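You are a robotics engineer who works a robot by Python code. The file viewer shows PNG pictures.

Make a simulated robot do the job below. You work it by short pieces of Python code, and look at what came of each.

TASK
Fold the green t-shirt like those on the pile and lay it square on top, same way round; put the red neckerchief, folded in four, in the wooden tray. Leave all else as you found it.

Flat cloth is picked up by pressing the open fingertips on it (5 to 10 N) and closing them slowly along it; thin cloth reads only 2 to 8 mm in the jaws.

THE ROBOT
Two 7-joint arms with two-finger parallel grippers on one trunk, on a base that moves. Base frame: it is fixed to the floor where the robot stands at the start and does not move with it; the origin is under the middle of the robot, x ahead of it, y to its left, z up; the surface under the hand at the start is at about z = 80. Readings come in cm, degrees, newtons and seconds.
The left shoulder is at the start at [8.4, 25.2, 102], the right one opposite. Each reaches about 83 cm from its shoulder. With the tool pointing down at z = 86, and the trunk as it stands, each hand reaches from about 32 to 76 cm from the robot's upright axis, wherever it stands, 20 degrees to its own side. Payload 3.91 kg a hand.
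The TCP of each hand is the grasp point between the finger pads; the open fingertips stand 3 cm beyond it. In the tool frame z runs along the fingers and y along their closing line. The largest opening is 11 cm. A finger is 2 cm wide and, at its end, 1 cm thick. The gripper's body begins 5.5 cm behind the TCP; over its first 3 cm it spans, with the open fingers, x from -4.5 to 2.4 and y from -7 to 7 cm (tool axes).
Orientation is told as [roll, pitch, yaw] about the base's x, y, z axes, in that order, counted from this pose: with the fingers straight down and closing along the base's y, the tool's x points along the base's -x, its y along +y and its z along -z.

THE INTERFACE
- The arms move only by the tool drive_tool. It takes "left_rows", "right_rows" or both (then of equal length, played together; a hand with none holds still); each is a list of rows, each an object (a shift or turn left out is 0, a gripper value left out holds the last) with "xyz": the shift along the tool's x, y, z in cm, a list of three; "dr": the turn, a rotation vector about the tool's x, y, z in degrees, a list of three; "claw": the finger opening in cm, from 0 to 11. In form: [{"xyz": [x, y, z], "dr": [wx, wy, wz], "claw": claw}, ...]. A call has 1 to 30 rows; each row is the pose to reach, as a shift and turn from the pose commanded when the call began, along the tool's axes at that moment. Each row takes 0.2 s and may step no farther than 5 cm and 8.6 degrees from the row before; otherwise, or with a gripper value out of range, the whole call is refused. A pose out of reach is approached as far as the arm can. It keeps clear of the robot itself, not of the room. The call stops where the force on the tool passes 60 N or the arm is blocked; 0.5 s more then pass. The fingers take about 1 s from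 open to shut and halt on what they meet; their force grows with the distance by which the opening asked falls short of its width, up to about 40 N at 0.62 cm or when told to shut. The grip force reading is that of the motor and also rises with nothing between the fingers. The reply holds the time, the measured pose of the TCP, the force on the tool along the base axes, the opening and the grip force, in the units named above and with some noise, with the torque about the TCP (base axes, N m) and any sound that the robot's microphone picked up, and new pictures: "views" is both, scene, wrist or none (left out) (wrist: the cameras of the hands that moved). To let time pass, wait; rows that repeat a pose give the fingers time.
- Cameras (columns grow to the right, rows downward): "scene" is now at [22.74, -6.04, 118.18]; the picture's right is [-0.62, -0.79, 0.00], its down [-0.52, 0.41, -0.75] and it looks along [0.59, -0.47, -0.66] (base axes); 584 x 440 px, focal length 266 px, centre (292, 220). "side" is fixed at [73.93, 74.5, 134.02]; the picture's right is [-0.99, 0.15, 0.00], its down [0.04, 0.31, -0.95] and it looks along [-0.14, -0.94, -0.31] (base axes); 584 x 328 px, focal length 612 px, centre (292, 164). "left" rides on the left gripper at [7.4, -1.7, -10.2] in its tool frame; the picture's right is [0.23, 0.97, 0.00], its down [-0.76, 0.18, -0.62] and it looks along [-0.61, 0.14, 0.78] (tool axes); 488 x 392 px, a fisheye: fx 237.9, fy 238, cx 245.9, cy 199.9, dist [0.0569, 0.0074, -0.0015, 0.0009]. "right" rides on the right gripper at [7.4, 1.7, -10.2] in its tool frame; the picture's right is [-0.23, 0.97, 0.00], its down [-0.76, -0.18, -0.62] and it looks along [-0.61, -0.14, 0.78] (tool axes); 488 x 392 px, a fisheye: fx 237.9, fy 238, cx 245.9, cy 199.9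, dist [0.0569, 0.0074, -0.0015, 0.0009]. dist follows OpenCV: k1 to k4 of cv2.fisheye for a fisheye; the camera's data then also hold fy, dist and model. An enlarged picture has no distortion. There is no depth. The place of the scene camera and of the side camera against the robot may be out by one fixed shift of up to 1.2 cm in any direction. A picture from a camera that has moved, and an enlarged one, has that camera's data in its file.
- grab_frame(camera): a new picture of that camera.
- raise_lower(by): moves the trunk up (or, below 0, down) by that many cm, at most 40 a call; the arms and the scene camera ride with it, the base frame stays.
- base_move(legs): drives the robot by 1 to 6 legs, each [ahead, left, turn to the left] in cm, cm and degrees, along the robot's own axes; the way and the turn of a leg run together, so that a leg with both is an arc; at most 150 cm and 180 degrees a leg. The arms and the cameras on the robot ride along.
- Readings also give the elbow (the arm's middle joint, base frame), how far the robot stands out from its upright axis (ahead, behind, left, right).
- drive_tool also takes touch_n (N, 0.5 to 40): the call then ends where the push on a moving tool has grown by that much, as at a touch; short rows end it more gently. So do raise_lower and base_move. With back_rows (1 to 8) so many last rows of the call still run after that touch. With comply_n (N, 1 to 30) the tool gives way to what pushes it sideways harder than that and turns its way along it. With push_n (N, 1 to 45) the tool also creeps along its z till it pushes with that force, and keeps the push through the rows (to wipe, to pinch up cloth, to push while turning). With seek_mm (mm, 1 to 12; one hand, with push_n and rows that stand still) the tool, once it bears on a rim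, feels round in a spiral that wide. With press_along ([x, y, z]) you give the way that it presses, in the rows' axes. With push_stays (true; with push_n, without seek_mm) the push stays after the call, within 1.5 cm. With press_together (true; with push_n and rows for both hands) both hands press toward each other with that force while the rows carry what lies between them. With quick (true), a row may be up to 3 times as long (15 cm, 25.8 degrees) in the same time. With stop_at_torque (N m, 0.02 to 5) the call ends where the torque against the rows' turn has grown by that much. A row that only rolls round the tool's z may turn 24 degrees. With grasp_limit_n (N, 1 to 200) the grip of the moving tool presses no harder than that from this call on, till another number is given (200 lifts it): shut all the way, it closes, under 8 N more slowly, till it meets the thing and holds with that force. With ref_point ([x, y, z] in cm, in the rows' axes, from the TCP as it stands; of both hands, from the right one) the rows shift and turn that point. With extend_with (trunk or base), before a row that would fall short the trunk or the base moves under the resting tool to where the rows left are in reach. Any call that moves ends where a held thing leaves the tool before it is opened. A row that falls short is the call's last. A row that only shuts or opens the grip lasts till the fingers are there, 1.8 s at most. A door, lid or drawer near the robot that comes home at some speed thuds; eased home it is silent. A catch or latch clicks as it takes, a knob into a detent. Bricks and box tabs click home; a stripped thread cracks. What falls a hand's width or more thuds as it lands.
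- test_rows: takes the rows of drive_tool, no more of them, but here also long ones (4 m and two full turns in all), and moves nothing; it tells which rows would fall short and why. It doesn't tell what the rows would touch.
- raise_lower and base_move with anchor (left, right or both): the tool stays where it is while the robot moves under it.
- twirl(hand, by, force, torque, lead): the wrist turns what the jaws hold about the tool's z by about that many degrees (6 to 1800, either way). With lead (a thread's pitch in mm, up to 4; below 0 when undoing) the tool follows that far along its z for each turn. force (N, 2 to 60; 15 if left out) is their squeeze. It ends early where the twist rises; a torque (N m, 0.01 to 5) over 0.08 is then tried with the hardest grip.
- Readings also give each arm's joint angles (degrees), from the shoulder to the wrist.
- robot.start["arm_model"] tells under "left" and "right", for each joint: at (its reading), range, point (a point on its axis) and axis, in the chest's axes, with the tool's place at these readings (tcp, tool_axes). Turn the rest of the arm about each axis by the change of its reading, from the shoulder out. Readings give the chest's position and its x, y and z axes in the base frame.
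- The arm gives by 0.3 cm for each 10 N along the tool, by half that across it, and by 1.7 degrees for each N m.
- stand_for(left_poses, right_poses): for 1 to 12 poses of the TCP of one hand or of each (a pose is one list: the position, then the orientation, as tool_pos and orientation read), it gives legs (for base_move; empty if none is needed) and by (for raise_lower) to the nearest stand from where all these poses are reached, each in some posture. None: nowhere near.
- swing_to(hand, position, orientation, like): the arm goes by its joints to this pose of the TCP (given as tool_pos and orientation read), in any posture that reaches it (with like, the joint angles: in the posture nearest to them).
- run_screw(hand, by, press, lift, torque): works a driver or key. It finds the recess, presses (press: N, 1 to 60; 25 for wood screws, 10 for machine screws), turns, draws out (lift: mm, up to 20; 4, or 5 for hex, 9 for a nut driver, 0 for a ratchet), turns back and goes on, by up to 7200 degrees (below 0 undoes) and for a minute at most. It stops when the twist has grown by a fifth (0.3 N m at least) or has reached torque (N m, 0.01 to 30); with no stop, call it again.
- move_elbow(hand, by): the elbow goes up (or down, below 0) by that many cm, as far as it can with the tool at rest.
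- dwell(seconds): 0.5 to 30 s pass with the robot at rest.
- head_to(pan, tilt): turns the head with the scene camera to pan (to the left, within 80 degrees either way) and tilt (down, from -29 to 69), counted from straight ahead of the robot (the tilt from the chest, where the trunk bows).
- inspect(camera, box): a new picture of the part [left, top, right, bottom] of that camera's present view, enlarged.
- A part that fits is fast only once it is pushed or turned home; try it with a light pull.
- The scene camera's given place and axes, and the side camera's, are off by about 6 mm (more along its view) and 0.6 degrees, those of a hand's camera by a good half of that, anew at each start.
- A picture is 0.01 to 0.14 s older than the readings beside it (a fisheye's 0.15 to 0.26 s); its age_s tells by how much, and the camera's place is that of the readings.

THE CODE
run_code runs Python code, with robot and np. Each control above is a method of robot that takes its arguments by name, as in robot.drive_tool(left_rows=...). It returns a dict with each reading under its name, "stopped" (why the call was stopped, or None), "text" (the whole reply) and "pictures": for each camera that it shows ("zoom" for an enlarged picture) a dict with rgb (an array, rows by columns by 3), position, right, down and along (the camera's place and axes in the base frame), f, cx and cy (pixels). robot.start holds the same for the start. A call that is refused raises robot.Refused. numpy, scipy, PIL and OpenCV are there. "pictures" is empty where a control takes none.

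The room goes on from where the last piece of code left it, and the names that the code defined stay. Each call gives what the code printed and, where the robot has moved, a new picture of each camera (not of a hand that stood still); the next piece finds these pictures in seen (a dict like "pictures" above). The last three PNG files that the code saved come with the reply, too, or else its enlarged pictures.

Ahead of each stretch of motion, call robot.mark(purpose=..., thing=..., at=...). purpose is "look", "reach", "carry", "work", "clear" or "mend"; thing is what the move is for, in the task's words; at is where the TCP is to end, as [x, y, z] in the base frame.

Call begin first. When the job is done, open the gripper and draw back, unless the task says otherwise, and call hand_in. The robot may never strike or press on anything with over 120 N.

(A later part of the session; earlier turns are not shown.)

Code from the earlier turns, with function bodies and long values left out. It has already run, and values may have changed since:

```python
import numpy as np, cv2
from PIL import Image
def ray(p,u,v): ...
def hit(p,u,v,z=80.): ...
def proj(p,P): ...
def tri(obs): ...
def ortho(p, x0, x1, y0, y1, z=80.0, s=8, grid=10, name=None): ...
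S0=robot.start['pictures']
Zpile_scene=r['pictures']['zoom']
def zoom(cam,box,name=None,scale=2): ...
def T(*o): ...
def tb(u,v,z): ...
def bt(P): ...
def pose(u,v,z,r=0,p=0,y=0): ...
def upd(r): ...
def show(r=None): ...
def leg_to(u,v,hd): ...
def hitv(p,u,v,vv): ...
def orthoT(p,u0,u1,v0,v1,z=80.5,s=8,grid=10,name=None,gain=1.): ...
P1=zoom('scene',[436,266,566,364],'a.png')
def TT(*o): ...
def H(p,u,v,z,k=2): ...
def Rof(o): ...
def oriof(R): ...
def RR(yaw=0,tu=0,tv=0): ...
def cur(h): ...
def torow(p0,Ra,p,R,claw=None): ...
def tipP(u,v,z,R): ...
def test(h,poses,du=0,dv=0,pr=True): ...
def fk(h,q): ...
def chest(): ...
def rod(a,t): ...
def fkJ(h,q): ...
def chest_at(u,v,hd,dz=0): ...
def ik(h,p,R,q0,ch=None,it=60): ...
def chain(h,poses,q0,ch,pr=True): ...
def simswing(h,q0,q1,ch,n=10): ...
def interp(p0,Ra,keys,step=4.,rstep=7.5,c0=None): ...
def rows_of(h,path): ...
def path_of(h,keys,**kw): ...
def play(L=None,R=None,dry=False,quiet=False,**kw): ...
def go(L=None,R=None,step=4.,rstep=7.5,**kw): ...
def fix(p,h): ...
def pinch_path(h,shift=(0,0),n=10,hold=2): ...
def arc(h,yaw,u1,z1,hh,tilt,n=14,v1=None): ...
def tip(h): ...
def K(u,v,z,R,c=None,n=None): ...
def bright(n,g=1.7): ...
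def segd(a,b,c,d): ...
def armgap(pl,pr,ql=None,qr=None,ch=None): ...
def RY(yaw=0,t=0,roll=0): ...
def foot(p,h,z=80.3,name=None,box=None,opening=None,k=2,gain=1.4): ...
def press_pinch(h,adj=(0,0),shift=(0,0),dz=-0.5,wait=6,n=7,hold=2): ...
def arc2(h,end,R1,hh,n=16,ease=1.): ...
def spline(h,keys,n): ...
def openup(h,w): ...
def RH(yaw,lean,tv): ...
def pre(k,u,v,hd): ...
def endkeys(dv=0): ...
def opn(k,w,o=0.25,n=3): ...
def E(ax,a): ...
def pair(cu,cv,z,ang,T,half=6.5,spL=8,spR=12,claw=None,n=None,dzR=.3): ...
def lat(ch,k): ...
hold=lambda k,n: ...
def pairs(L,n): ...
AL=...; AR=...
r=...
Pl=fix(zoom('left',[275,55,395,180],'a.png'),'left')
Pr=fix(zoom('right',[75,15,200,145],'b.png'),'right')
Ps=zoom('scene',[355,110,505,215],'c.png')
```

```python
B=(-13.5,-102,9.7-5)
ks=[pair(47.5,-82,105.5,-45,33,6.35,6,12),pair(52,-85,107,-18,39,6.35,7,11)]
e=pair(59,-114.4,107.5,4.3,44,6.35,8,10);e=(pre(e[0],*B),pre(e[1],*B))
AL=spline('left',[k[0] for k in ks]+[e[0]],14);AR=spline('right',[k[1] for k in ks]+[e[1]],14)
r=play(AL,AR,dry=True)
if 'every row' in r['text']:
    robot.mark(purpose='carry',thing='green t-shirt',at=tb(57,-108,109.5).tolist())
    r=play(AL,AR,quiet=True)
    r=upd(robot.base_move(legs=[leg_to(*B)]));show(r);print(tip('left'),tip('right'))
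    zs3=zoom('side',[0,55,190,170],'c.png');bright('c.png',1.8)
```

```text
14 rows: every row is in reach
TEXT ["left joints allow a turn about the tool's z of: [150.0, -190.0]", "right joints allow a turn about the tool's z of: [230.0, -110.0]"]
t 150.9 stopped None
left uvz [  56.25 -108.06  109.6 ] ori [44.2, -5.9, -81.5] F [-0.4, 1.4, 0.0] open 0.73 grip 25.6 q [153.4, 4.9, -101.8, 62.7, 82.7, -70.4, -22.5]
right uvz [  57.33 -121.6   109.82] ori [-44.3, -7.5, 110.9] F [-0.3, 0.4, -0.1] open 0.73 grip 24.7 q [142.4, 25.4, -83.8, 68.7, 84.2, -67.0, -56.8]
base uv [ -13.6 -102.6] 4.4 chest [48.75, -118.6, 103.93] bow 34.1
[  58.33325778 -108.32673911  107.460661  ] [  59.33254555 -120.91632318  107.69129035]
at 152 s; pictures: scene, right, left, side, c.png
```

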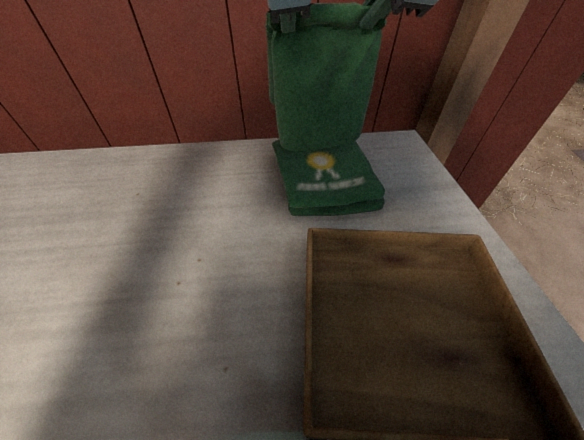

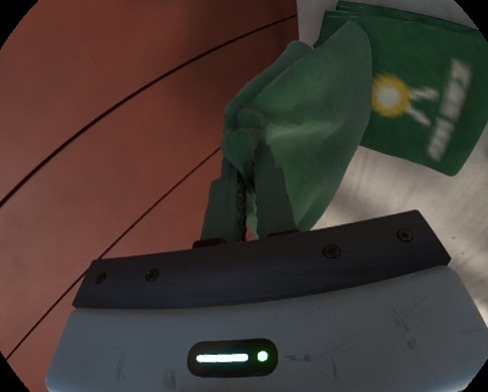

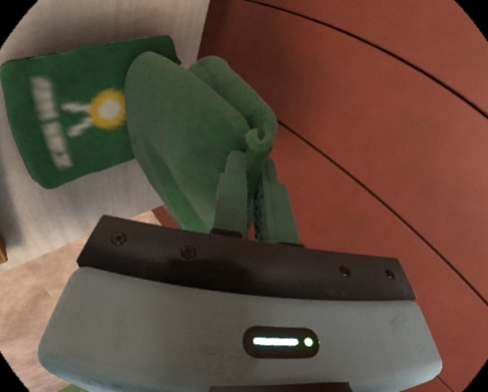

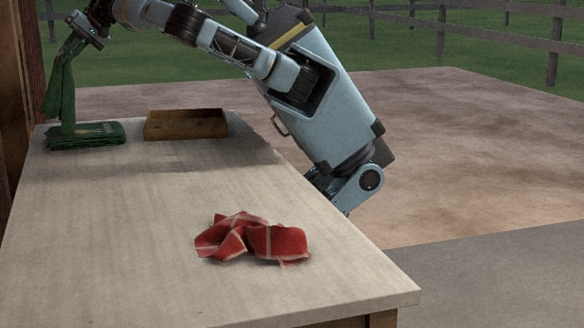

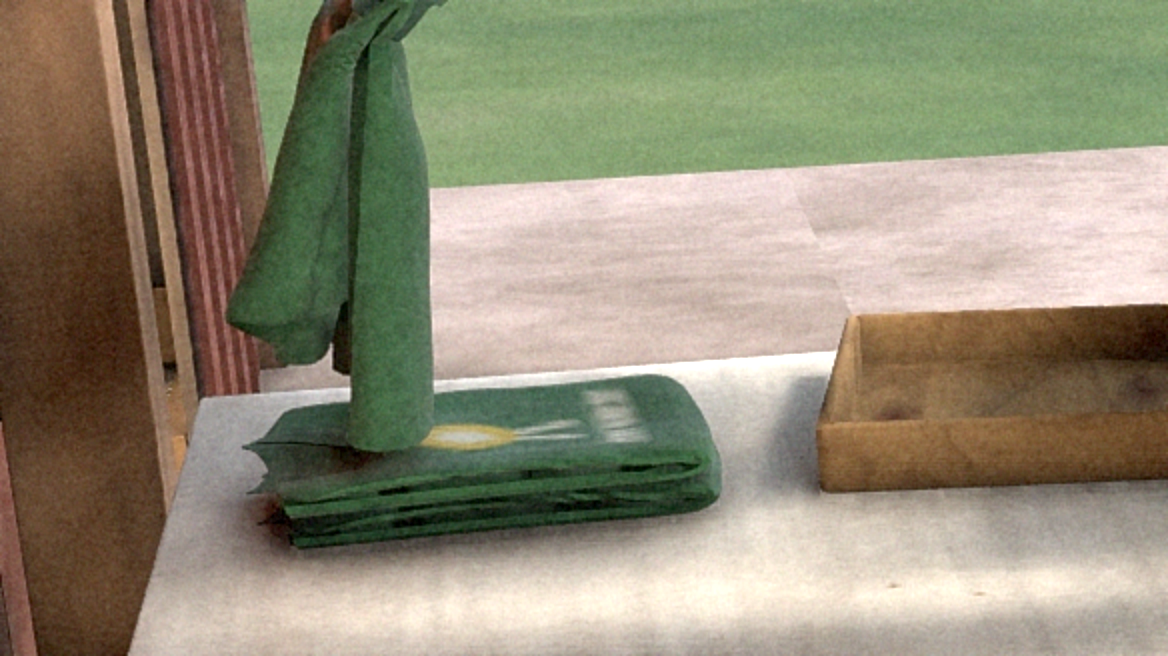

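```python
S16=dict(seen)
print('wall foot',[bt(hit(S0['scene'],*q,0.)).round(0) for q in[(100,330),(25,365),(170,292)]],[bt(hit(S0['left'],*q,0.)).round(0) for q in[(240,198),(290,208)]])
gl=fix(S16['left'],'left');gr=fix(S16['right'],'right')
Image.fromarray(np.hstack([orthoT(P,38,72,-130,-100,z=83.7,s=14,grid=5,gain=1.8) for P in(gl,gr,S16['scene'])])).save('c.png')
print('medal',bt(tri([(gl,108,109),(gr,390,96)])[0]).round(1))
zc=zoom('scene',[230,0,430,230],'a.png');bright('a.png',2)
for q in[(64.5,-114.2,105.5,4.3,44,6.35,8,10),(64.5,-114.2,105,4.3,50,6.35,8,10)]:
    l,r_=pair(*q);go([l],[r_],dry=True)
```

```text
wall foot [array([91., 28.,  0.]), array([98., 55.,  0.]), array([86., -4.,  0.])] [array([89., 12., -0.]), array([95., 45.,  0.])]
medal [  56.4 -115.3   83.1]
2 rows: every row is in reach
2 rows: every row is in reach
at 152 s; pictures: scene, side, c.png, a.png
```

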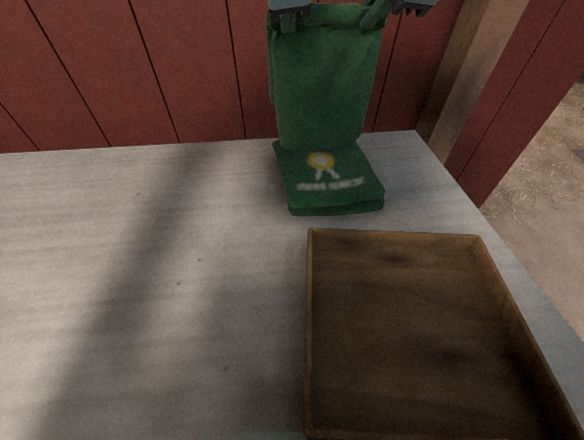

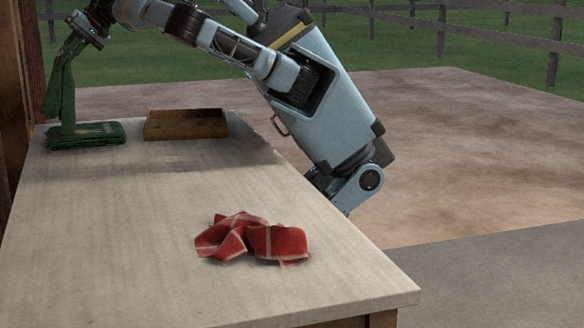

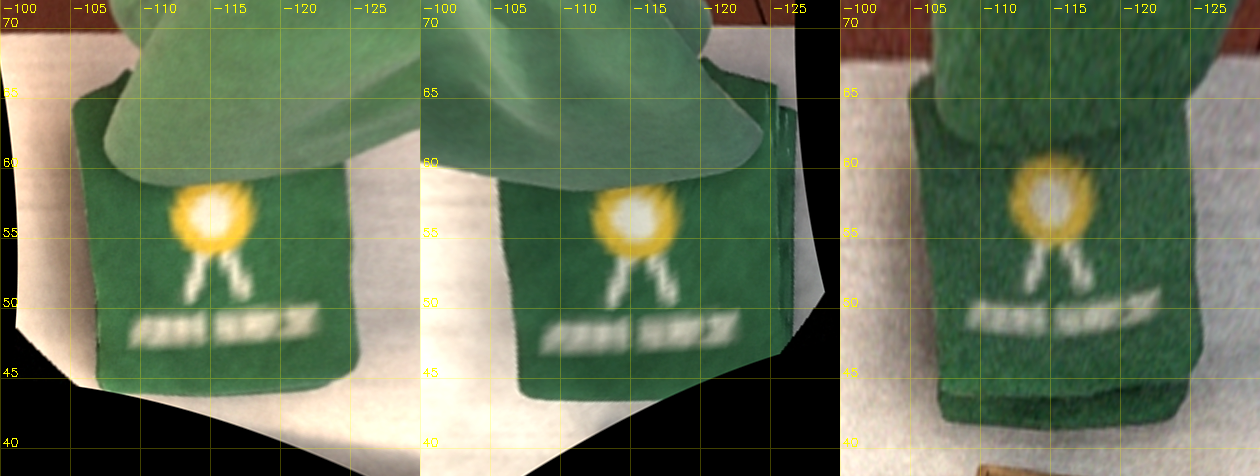

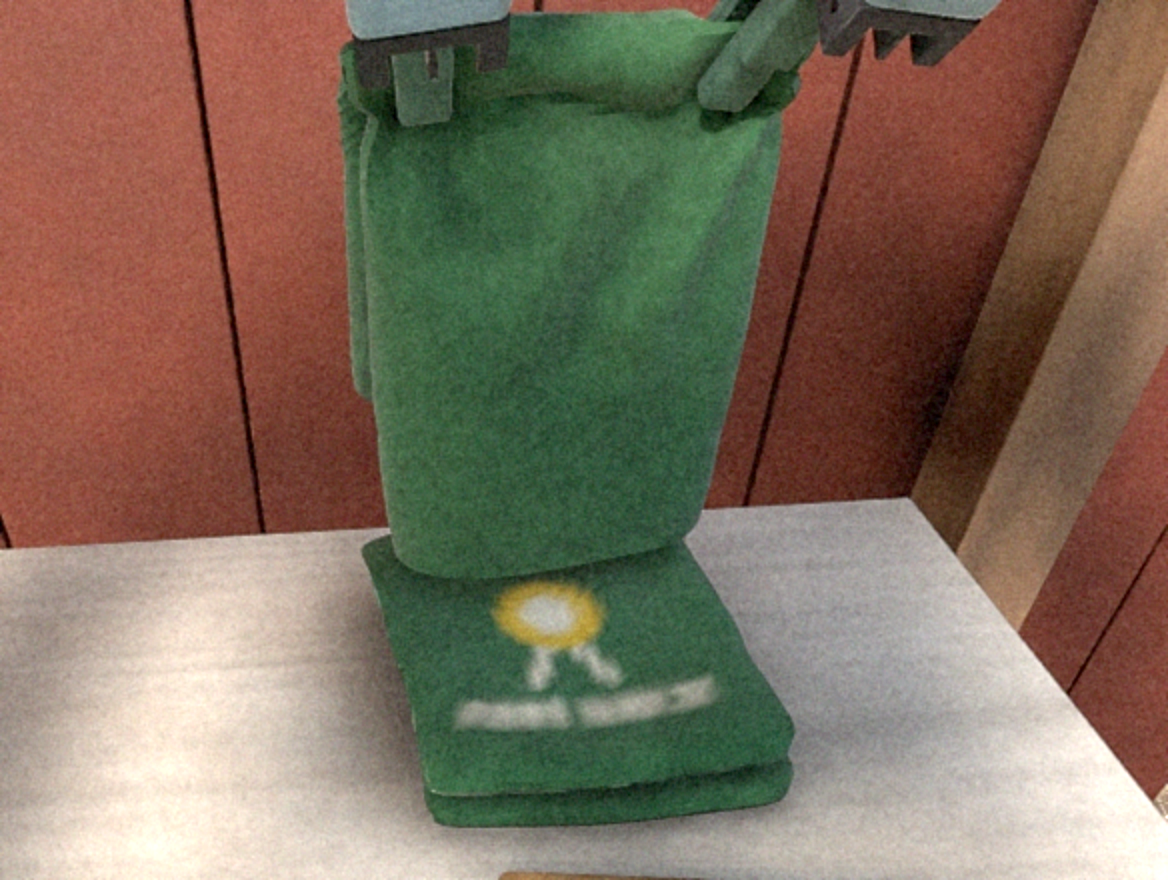

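```python
def plan_x(obs):
    A=[];b=[]
    for p,u,v in obs:
        w=ray(p,u,v)[:2];n=np.array([-w[1],w[0]])/np.linalg.norm(w);A.append(n);b.append(n@np.array(p['position'])[:2])
    x,res,_,_=np.linalg.lstsq(np.array(A),np.array(b),rcond=None);return bt(x).round(1),(np.array(A)@x-b).round(1)
print('post/wall',plan_x([(zc,1000/2,250/2),(Zpile_scene,395/2,150/2),(P1,718/2,70/2),(Pr,200/2,893/2)]))
print('last seam',plan_x([(zc,800/2,280/2),(P1,348/2,70/2),(Pr,520/2,910/2),(Zpile_scene,178/2,200/2)]))
```

```text
post/wall (array([  84.9, -151.4]), array([-0.4, -1.6, -0.5,  2.4]))
last seam (array([  88.8, -139.1]), array([-0.4, -0.4,  1.7, -0.9]))
at 152 s; pictures: none, as the robot has not moved
```

```python
AL,AR=pairs([(63.5,-114.0,107,4.3,45,6.35,8,10),(65.2,-113.9,105.6,4.3,46,6.35,8,10),(62.5,-114.1,104.6,4.3,46,6.35,8,10),(57,-114.5,102,4.3,46,6.35,8,10)],13)
r=play(AL,AR,dry=True)
if 'every row' in r['text']:
    robot.mark(purpose='carry',thing='green t-shirt (onto the pile)',at=AL[-1][0].tolist())
    r=play(AL,AR)
    zs3=zoom('side',[15,65,175,165],'c.png');bright('c.png',1.8)
    zc=zoom('scene',[230,30,430,230],'a.png');bright('a.png',2)
```

```text
13 rows: every row is in reach
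t 155.1 stopped None
left uvz [  54.35 -107.84  104.05] ori [46.3, -5.6, -81.7] F [-0.3, 1.8, 0.0] open 0.73 grip 25.5 q [151.7, 8.8, -105.4, 76.7, 75.1, -67.5, -10.0]
right uvz [  55.36 -121.52  104.36] ori [-46.6, -7.0, 111.3] F [-0.1, 0.0, -0.1] open 0.73 grip 24.2 q [138.1, 31.9, -86.0, 82.9, 76.6, -61.6, -47.7]
base uv [ -13.6 -102.6] 4.4 chest [48.75, -118.59, 103.9] bow 34.1
TEXT ["left joints allow a turn about the tool's z of: [160.0, -230.0]", "right joints allow a turn about the tool's z of: [270.0, -120.0]"]
at 157 s; pictures: scene, right, left, side, c.png, a.png
```

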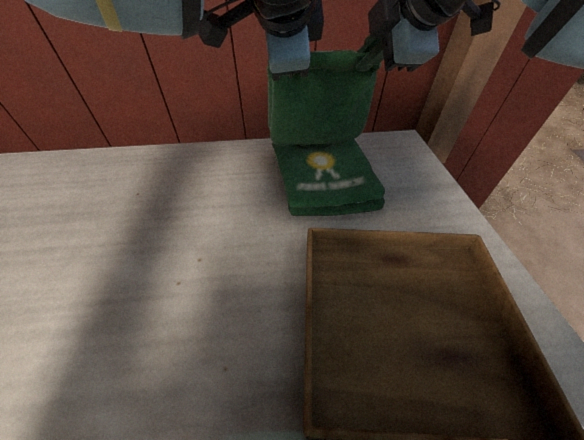

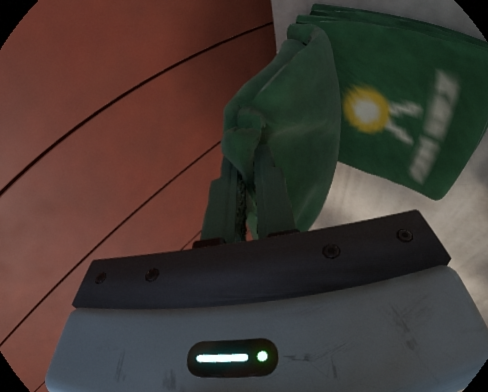

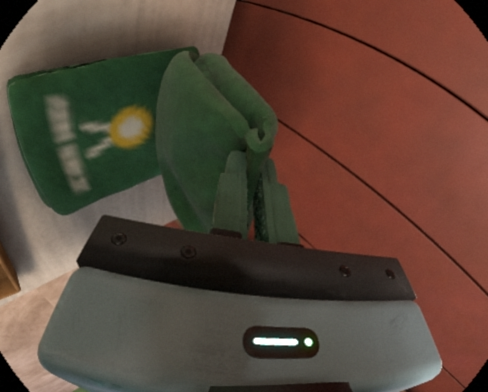

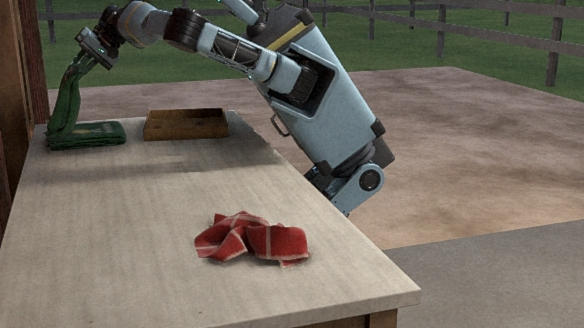

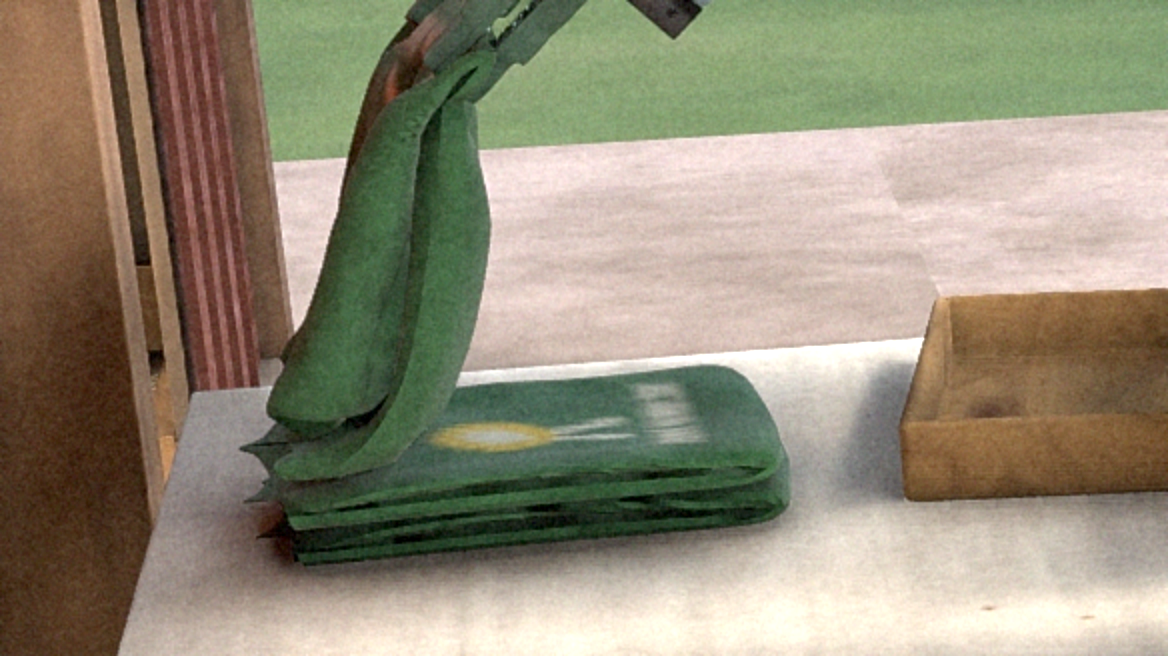

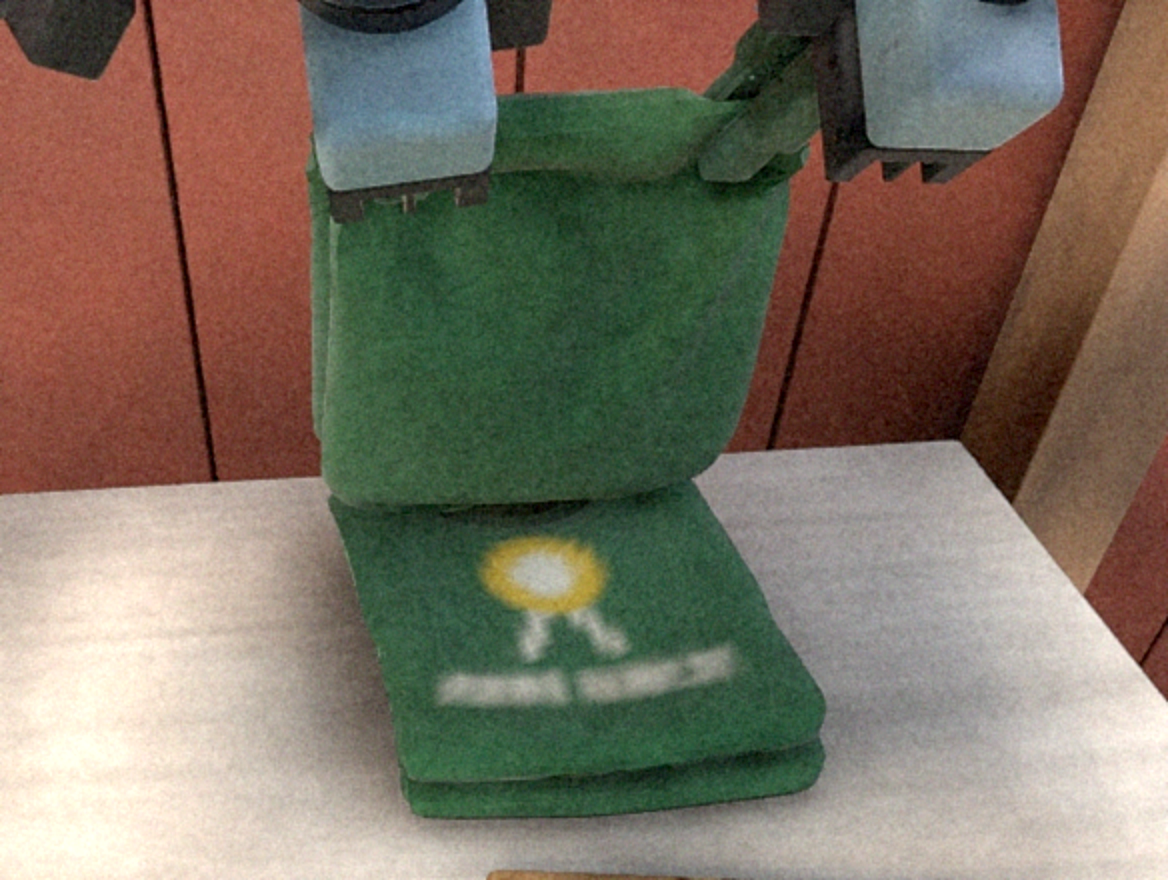

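```python
AL,AR=pairs([(53.3,-114.8,98.2,4.3,46,6.35,8,10),(50,-115.1,93.3,4.3,46,6.35,8,10),(48,-115.3,89.8,4.3,46,6.35,8,10)],9)
r=play(AL,AR,dry=True)
if 'every row' in r['text']:
    robot.mark(purpose='carry',thing='green t-shirt (onto the pile)',at=AL[-1][0].tolist())
    r=play(AL,AR)
    zs3=zoom('side',[25,90,155,163],'c.png');bright('c.png',1.8)
    zl=zoom('left',[130,20,380,270],'a.png');zr=zoom('right',[120,20,370,270],'b.png');bright('a.png',1.8);bright('b.png',1.8)
```

```text
9 rows: every row is in reach
t 160.1 stopped None
left uvz [  45.37 -108.73   91.91] ori [46.3, -5.7, -81.8] F [-0.4, 1.6, 0.4] open 0.73 grip 25.3 q [147.3, 9.6, -112.1, 101.1, 60.5, -69.9, 17.9]
right uvz [  46.41 -122.32   92.18] ori [-46.3, -7.1, 111.1] F [-0.3, 0.0, 0.5] open 0.73 grip 24.6 q [129.5, 45.3, -92.6, 111.5, 58.0, -57.4, -26.6]
base uv [ -13.6 -102.6] 4.4 chest [48.73, -118.58, 103.98] bow 34.1
TEXT ["left joints allow a turn about the tool's z of: [200.0, -230.0]", "right joints allow a turn about the tool's z of: [270.0, -180.0]"]
at 160 s; pictures: scene, right, left, side, c.png, a.png, b.png
```

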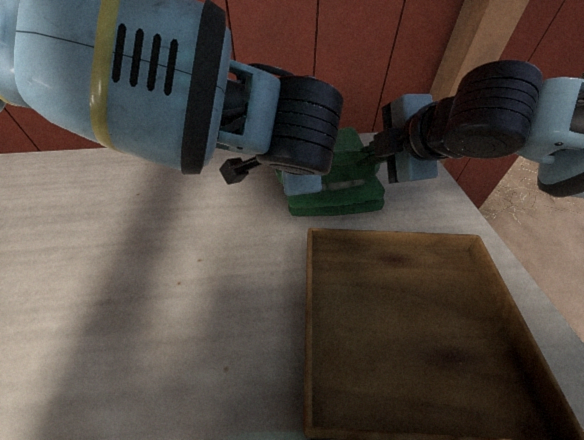

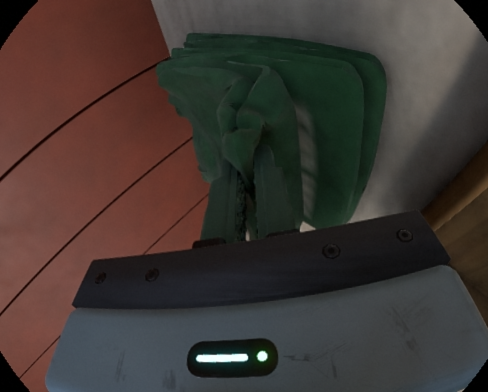

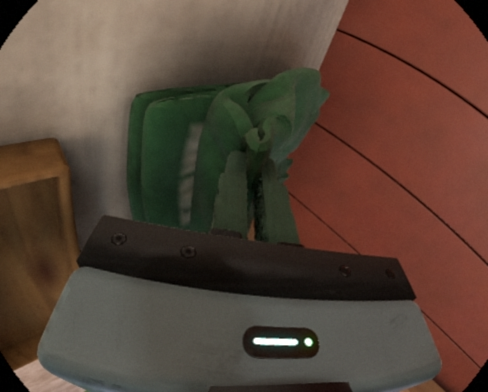

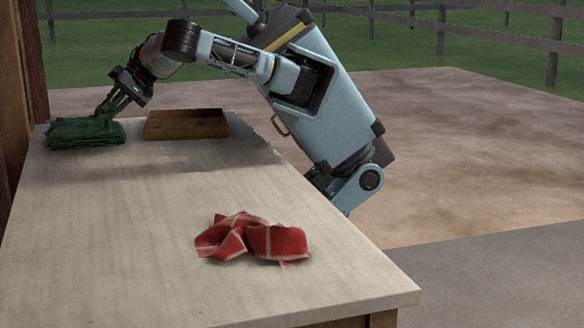

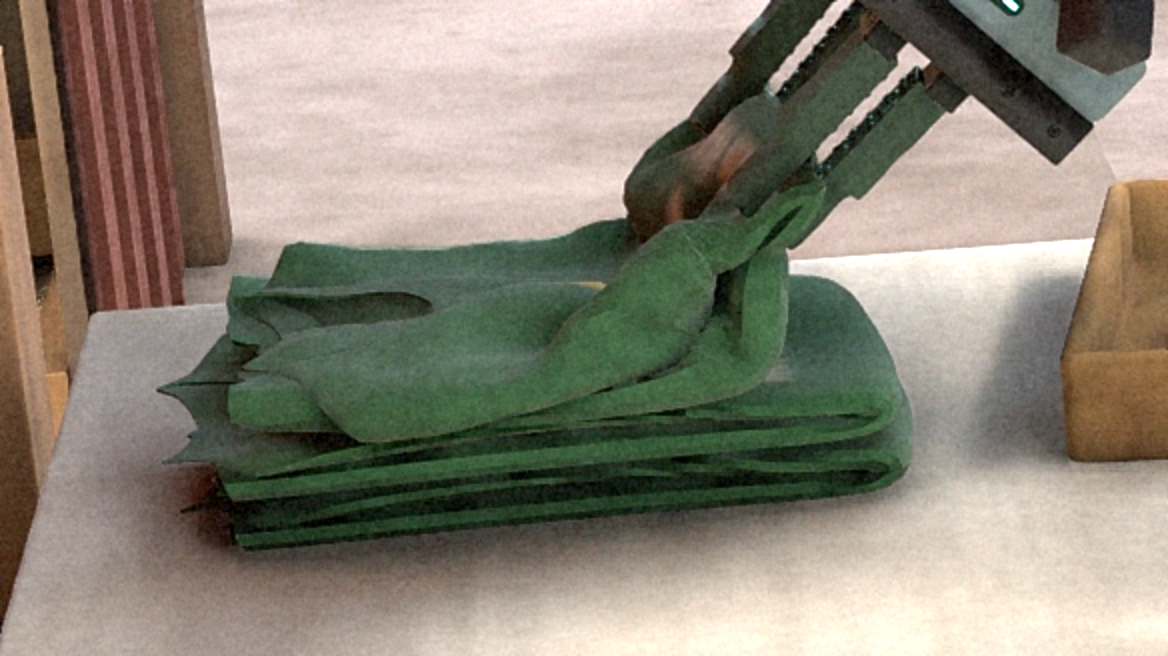

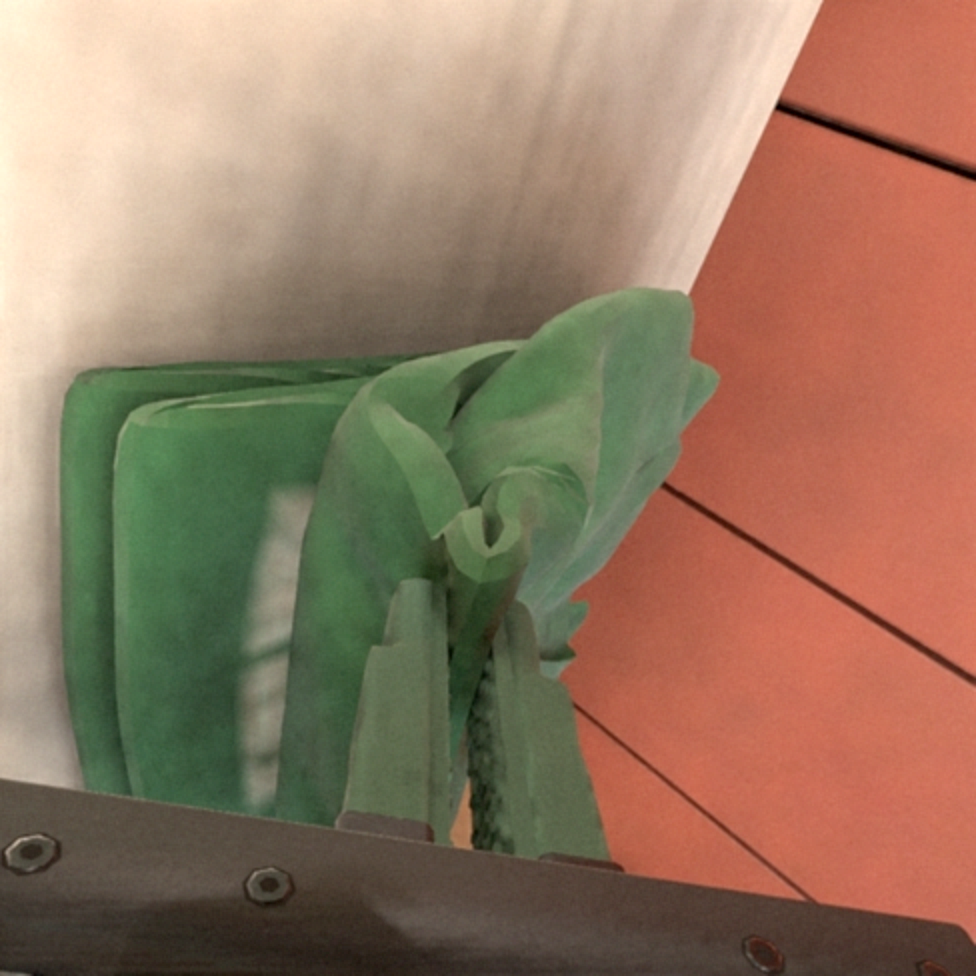

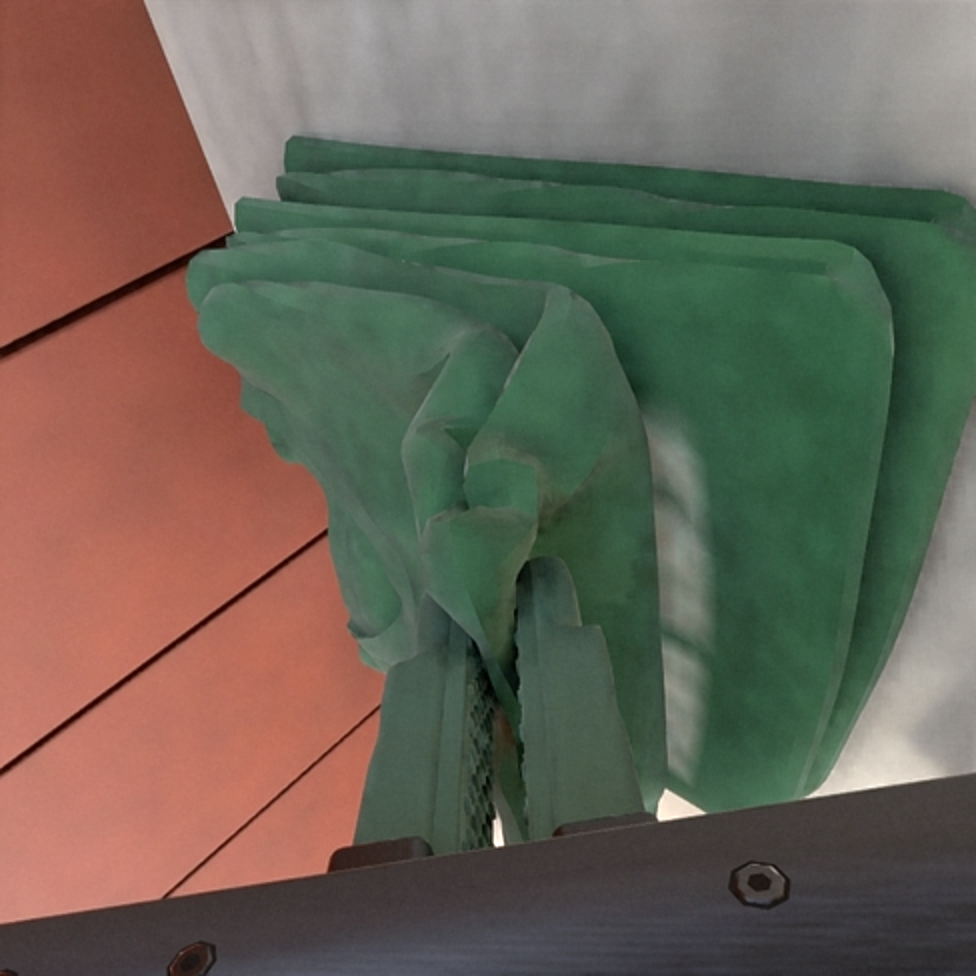

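```python
AL,AR=pairs([(47.1,-115.4,88,4.3,48,6.35,8,10),(46.6,-115.5,86.2,4.3,50,6.35,8,10)],5)
r=play(AL,AR,dry=True)
if 'every row' in r['text']:
    robot.mark(purpose='carry',thing='green t-shirt (onto the pile)',at=AL[-1][0].tolist())
    r=play(AL,AR)
    zs3=zoom('side',[25,90,175,174],'c.png');bright('c.png',1.8)
    zl=zoom('left',[130,20,380,270],'a.png');zr=zoom('right',[120,20,370,270],'b.png');bright('a.png',1.8);bright('b.png',1.8)
```

```text
5 rows: every row is in reach
t 162.3 stopped None
left uvz [  43.8  -108.87   88.09] ori [50.2, -4.9, -82.4] F [-0.4, 1.5, 0.8] open 0.73 grip 25.6 q [144.8, 7.4, -116.1, 105.2, 51.6, -72.2, 26.8]
right uvz [  44.78 -122.48   88.48] ori [-50.4, -6.1, 111.7] F [-0.2, 0.3, 1.1] open 0.73 grip 24.9 q [123.8, 47.9, -93.6, 117.2, 44.7, -55.7, -19.9]
base uv [ -13.6 -102.6] 4.4 chest [48.73, -118.59, 103.92] bow 34.1
TEXT ["left joints allow a turn about the tool's z of: [130.0, -230.0]", "right joints allow a turn about the tool's z of: [270.0, -200.0]"]
at 163 s; pictures: scene, right, left, side, c.png, a.png, b.png
```

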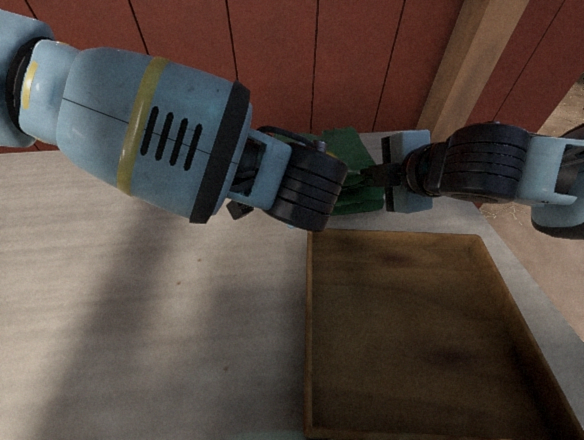

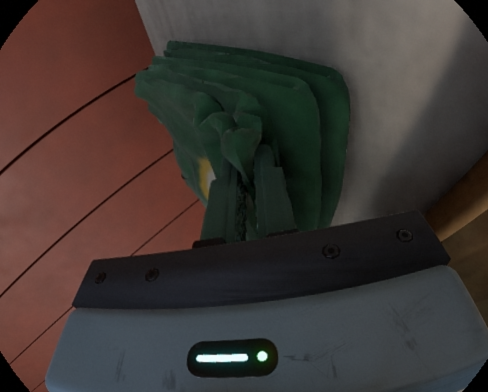

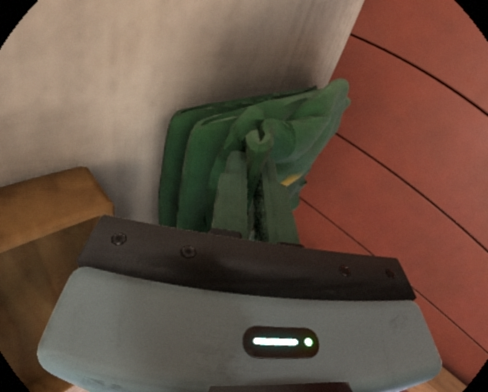

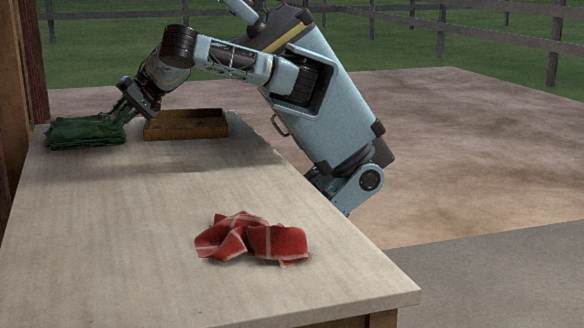

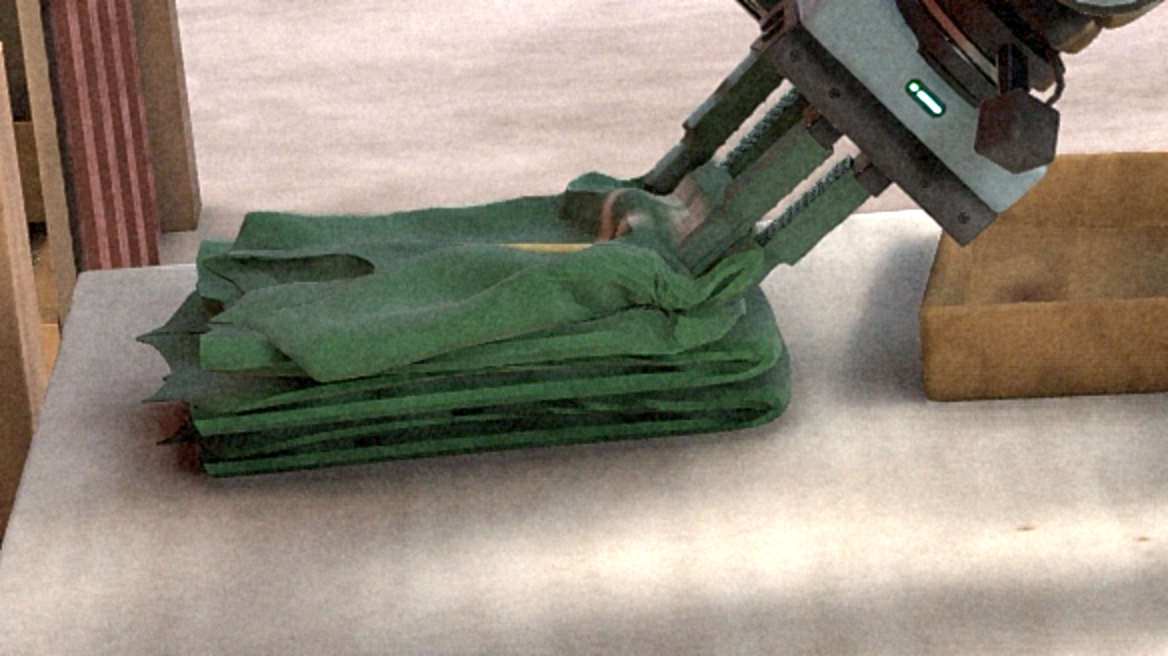

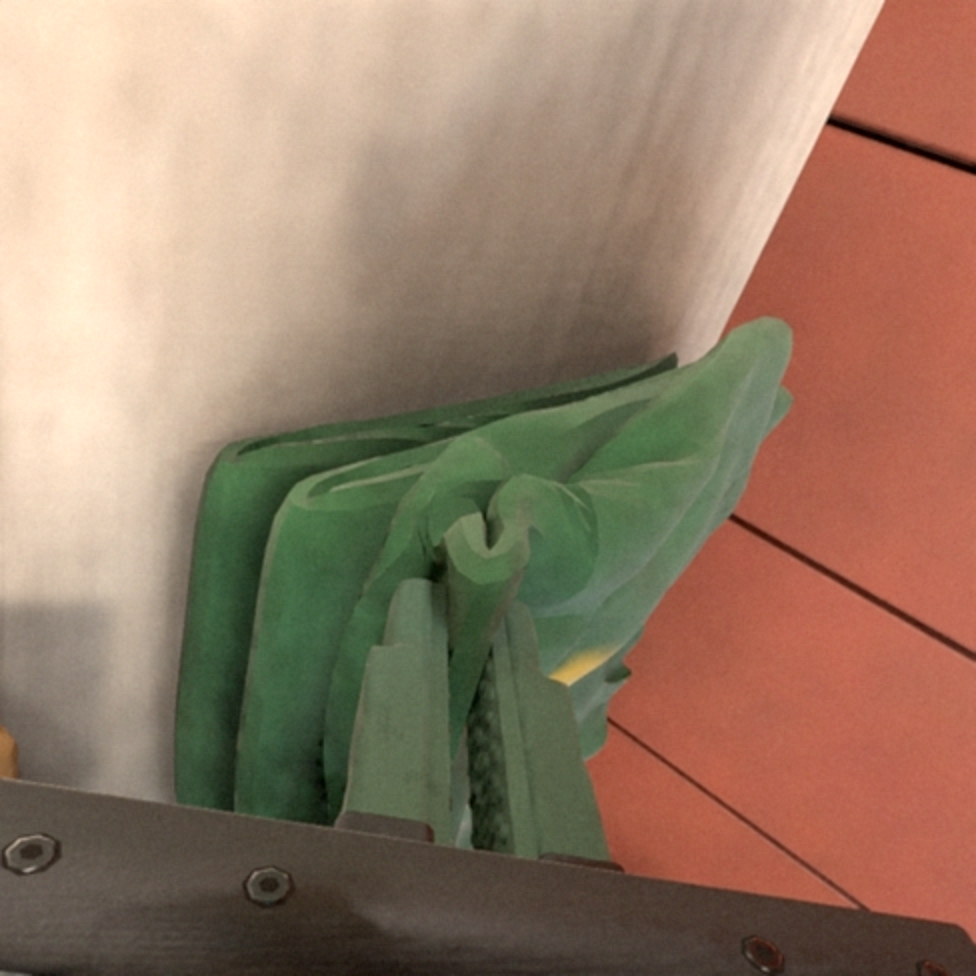

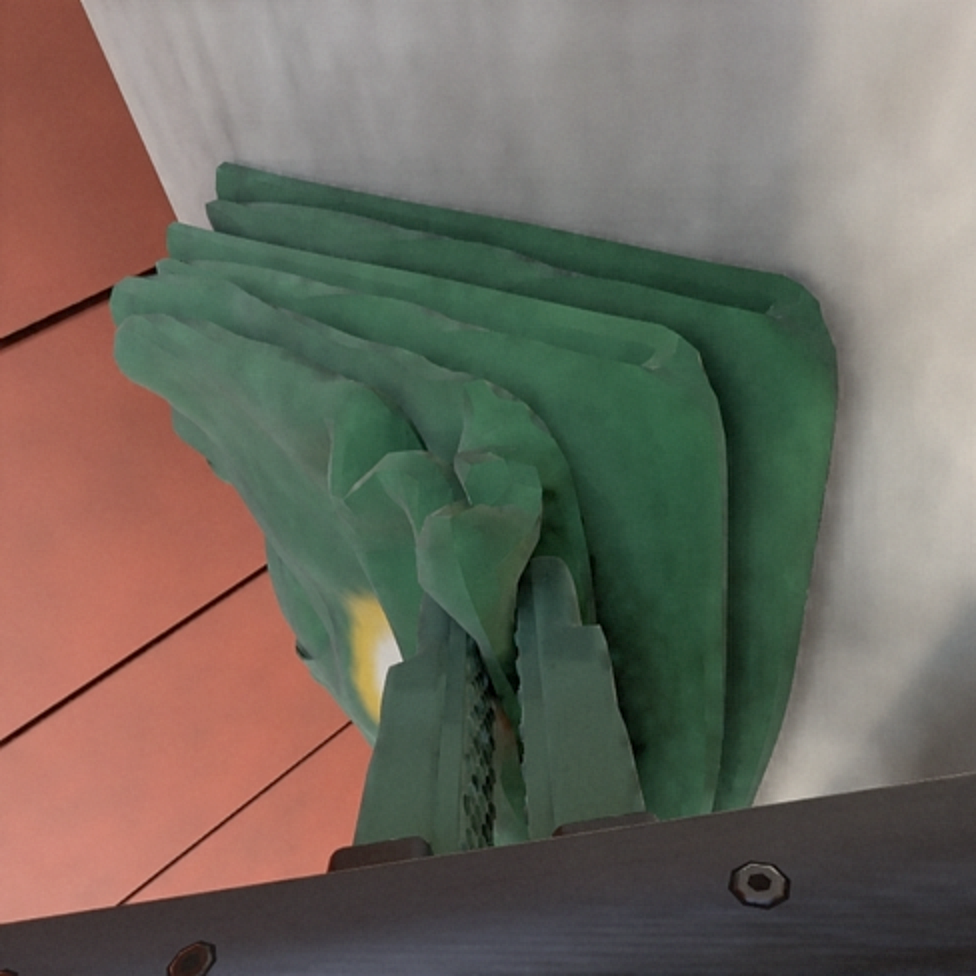

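```python
l,r_=pair(45.5,-115.6,86.0,4.3,50,6.35,8,10,n=2)
lo,ro=opn(l,3.0,.73,4),opn(r_,3.0,.73,4)
back=lambda k,d,up,n:(k[0]-k[1][:,2]*d+np.array([0,0,up]),k[1],k[2],n)
kL=[lo,back(lo,4.5,-.8,4),K(43,-101,95,RR(-88,25,-15),3,5)];kR=[ro,back(ro,4.5,-.8,4),K(44,-129,95,RR(92,25,15),3,5)]
r=go([l]+kL,[r_]+kR,dry=True)
if 'every row' in r['text']:
    robot.mark(purpose='carry',thing='green t-shirt (onto the pile)',at=l[0].tolist())
    go([l],[r_],quiet=True)
    robot.mark(purpose='clear',thing='green t-shirt',at=kL[-1][0].tolist())
    r=go(kL,kR)
    zs3=zoom('side',[30,100,145,164],'c.png');bright('c.png',1.8)
    zc=zoom('scene',[250,105,410,226],'a.png');bright('a.png',2)
```

```text
15 rows: every row is in reach
TEXT ["left joints allow a turn about the tool's z of: [120.0, -220.0]", "right joints allow a turn about the tool's z of: [270.0, -200.0]"]
t 167.4 stopped None
left uvz [  41.68 -100.14   97.57] ori [25.4, -15.8, -81.8] F [-0.1, 0.8, 0.2] open 3.02 grip 0.0 q [150.9, 31.6, -102.2, 109.0, 88.5, -66.2, -2.7]
right uvz [  42.77 -129.58   97.53] ori [-25.9, -13.5, 105.1] F [-0.4, -0.2, -0.3] open 3.05 grip 0.0 q [137.5, 51.8, -87.8, 103.3, 92.8, -72.4, -44.5]
base uv [ -13.6 -102.6] 4.4 chest [48.77, -118.59, 103.86] bow 34.1
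TEXT ["left joints allow a turn about the tool's z of: [170.0, -170.0]", "right joints allow a turn about the tool's z of: [210.0, -120.0]"]
at 167 s; pictures: scene, right, left, side, c.png, a.png
```

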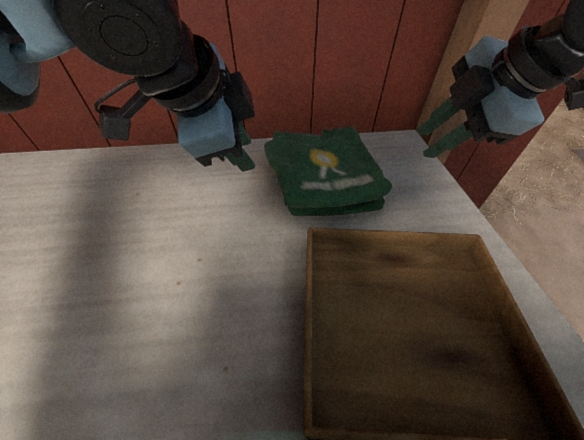

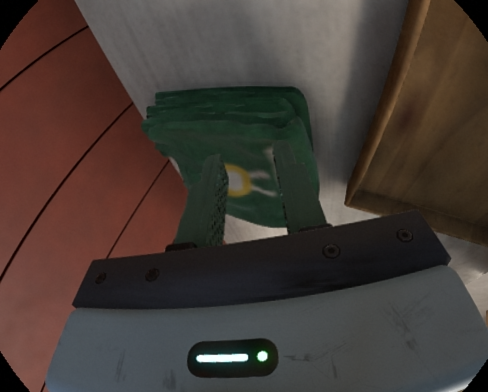

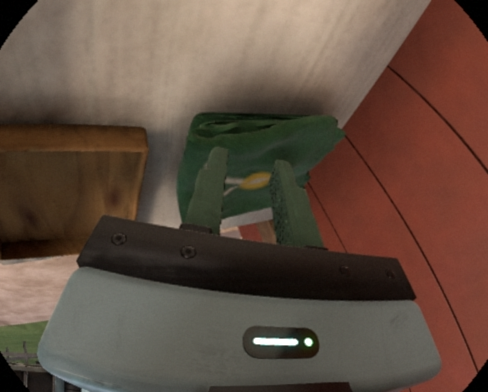

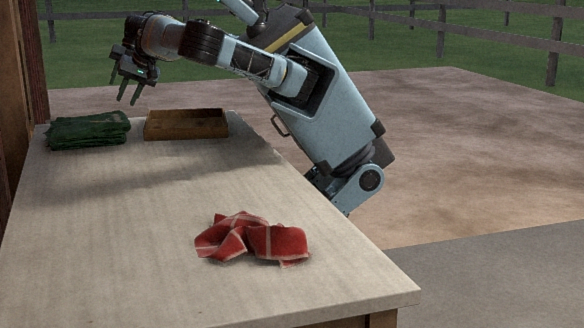

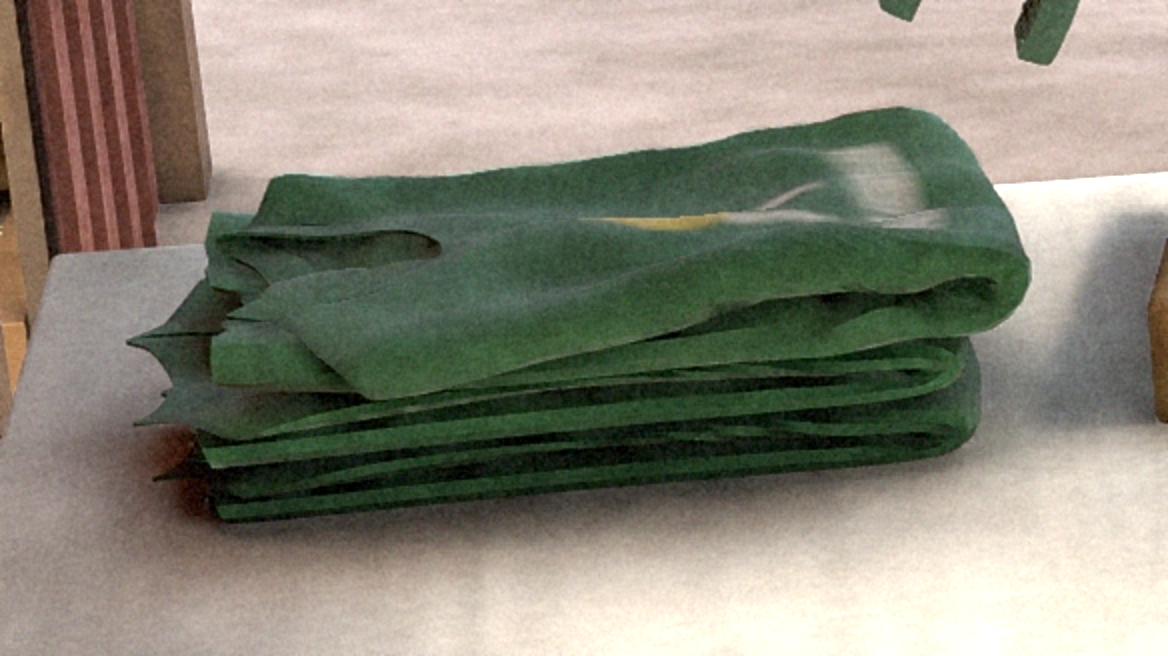

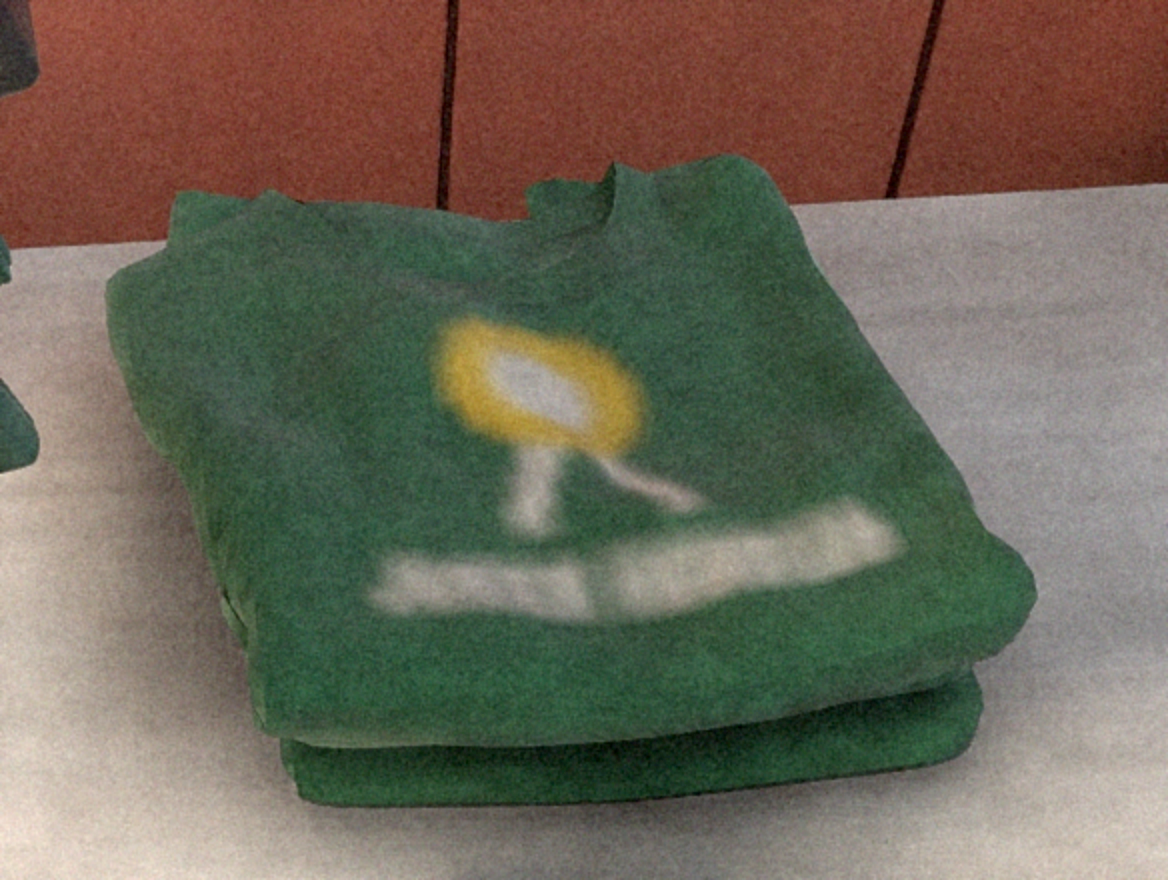

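```python
S17=dict(seen)
zl=fix(zoom('left',[160,85,360,245],'a.png'),'left');zr=fix(zoom('right',[130,70,335,245],'b.png'),'right');bright('a.png',1.8);bright('b.png',2)
gl=fix(S17['left'],'left');gr=fix(S17['right'],'right')
print('medal',bt(tri([(gl,256,180),(gr,233,180),(zc,538/2,387/2)])[0]).round(1))
Image.fromarray(np.hstack([orthoT(zc,36,72,-130,-100,z=z,s=16,grid=5,gain=2) for z in(86,)]+[orthoT(S16['scene'],36,72,-130,-100,z=83.5,s=16,grid=5,gain=2)])).save('c.png')
```

```text
medal [  53.2 -115.    86.4]
at 167 s; pictures: a.png, b.png, c.png
```

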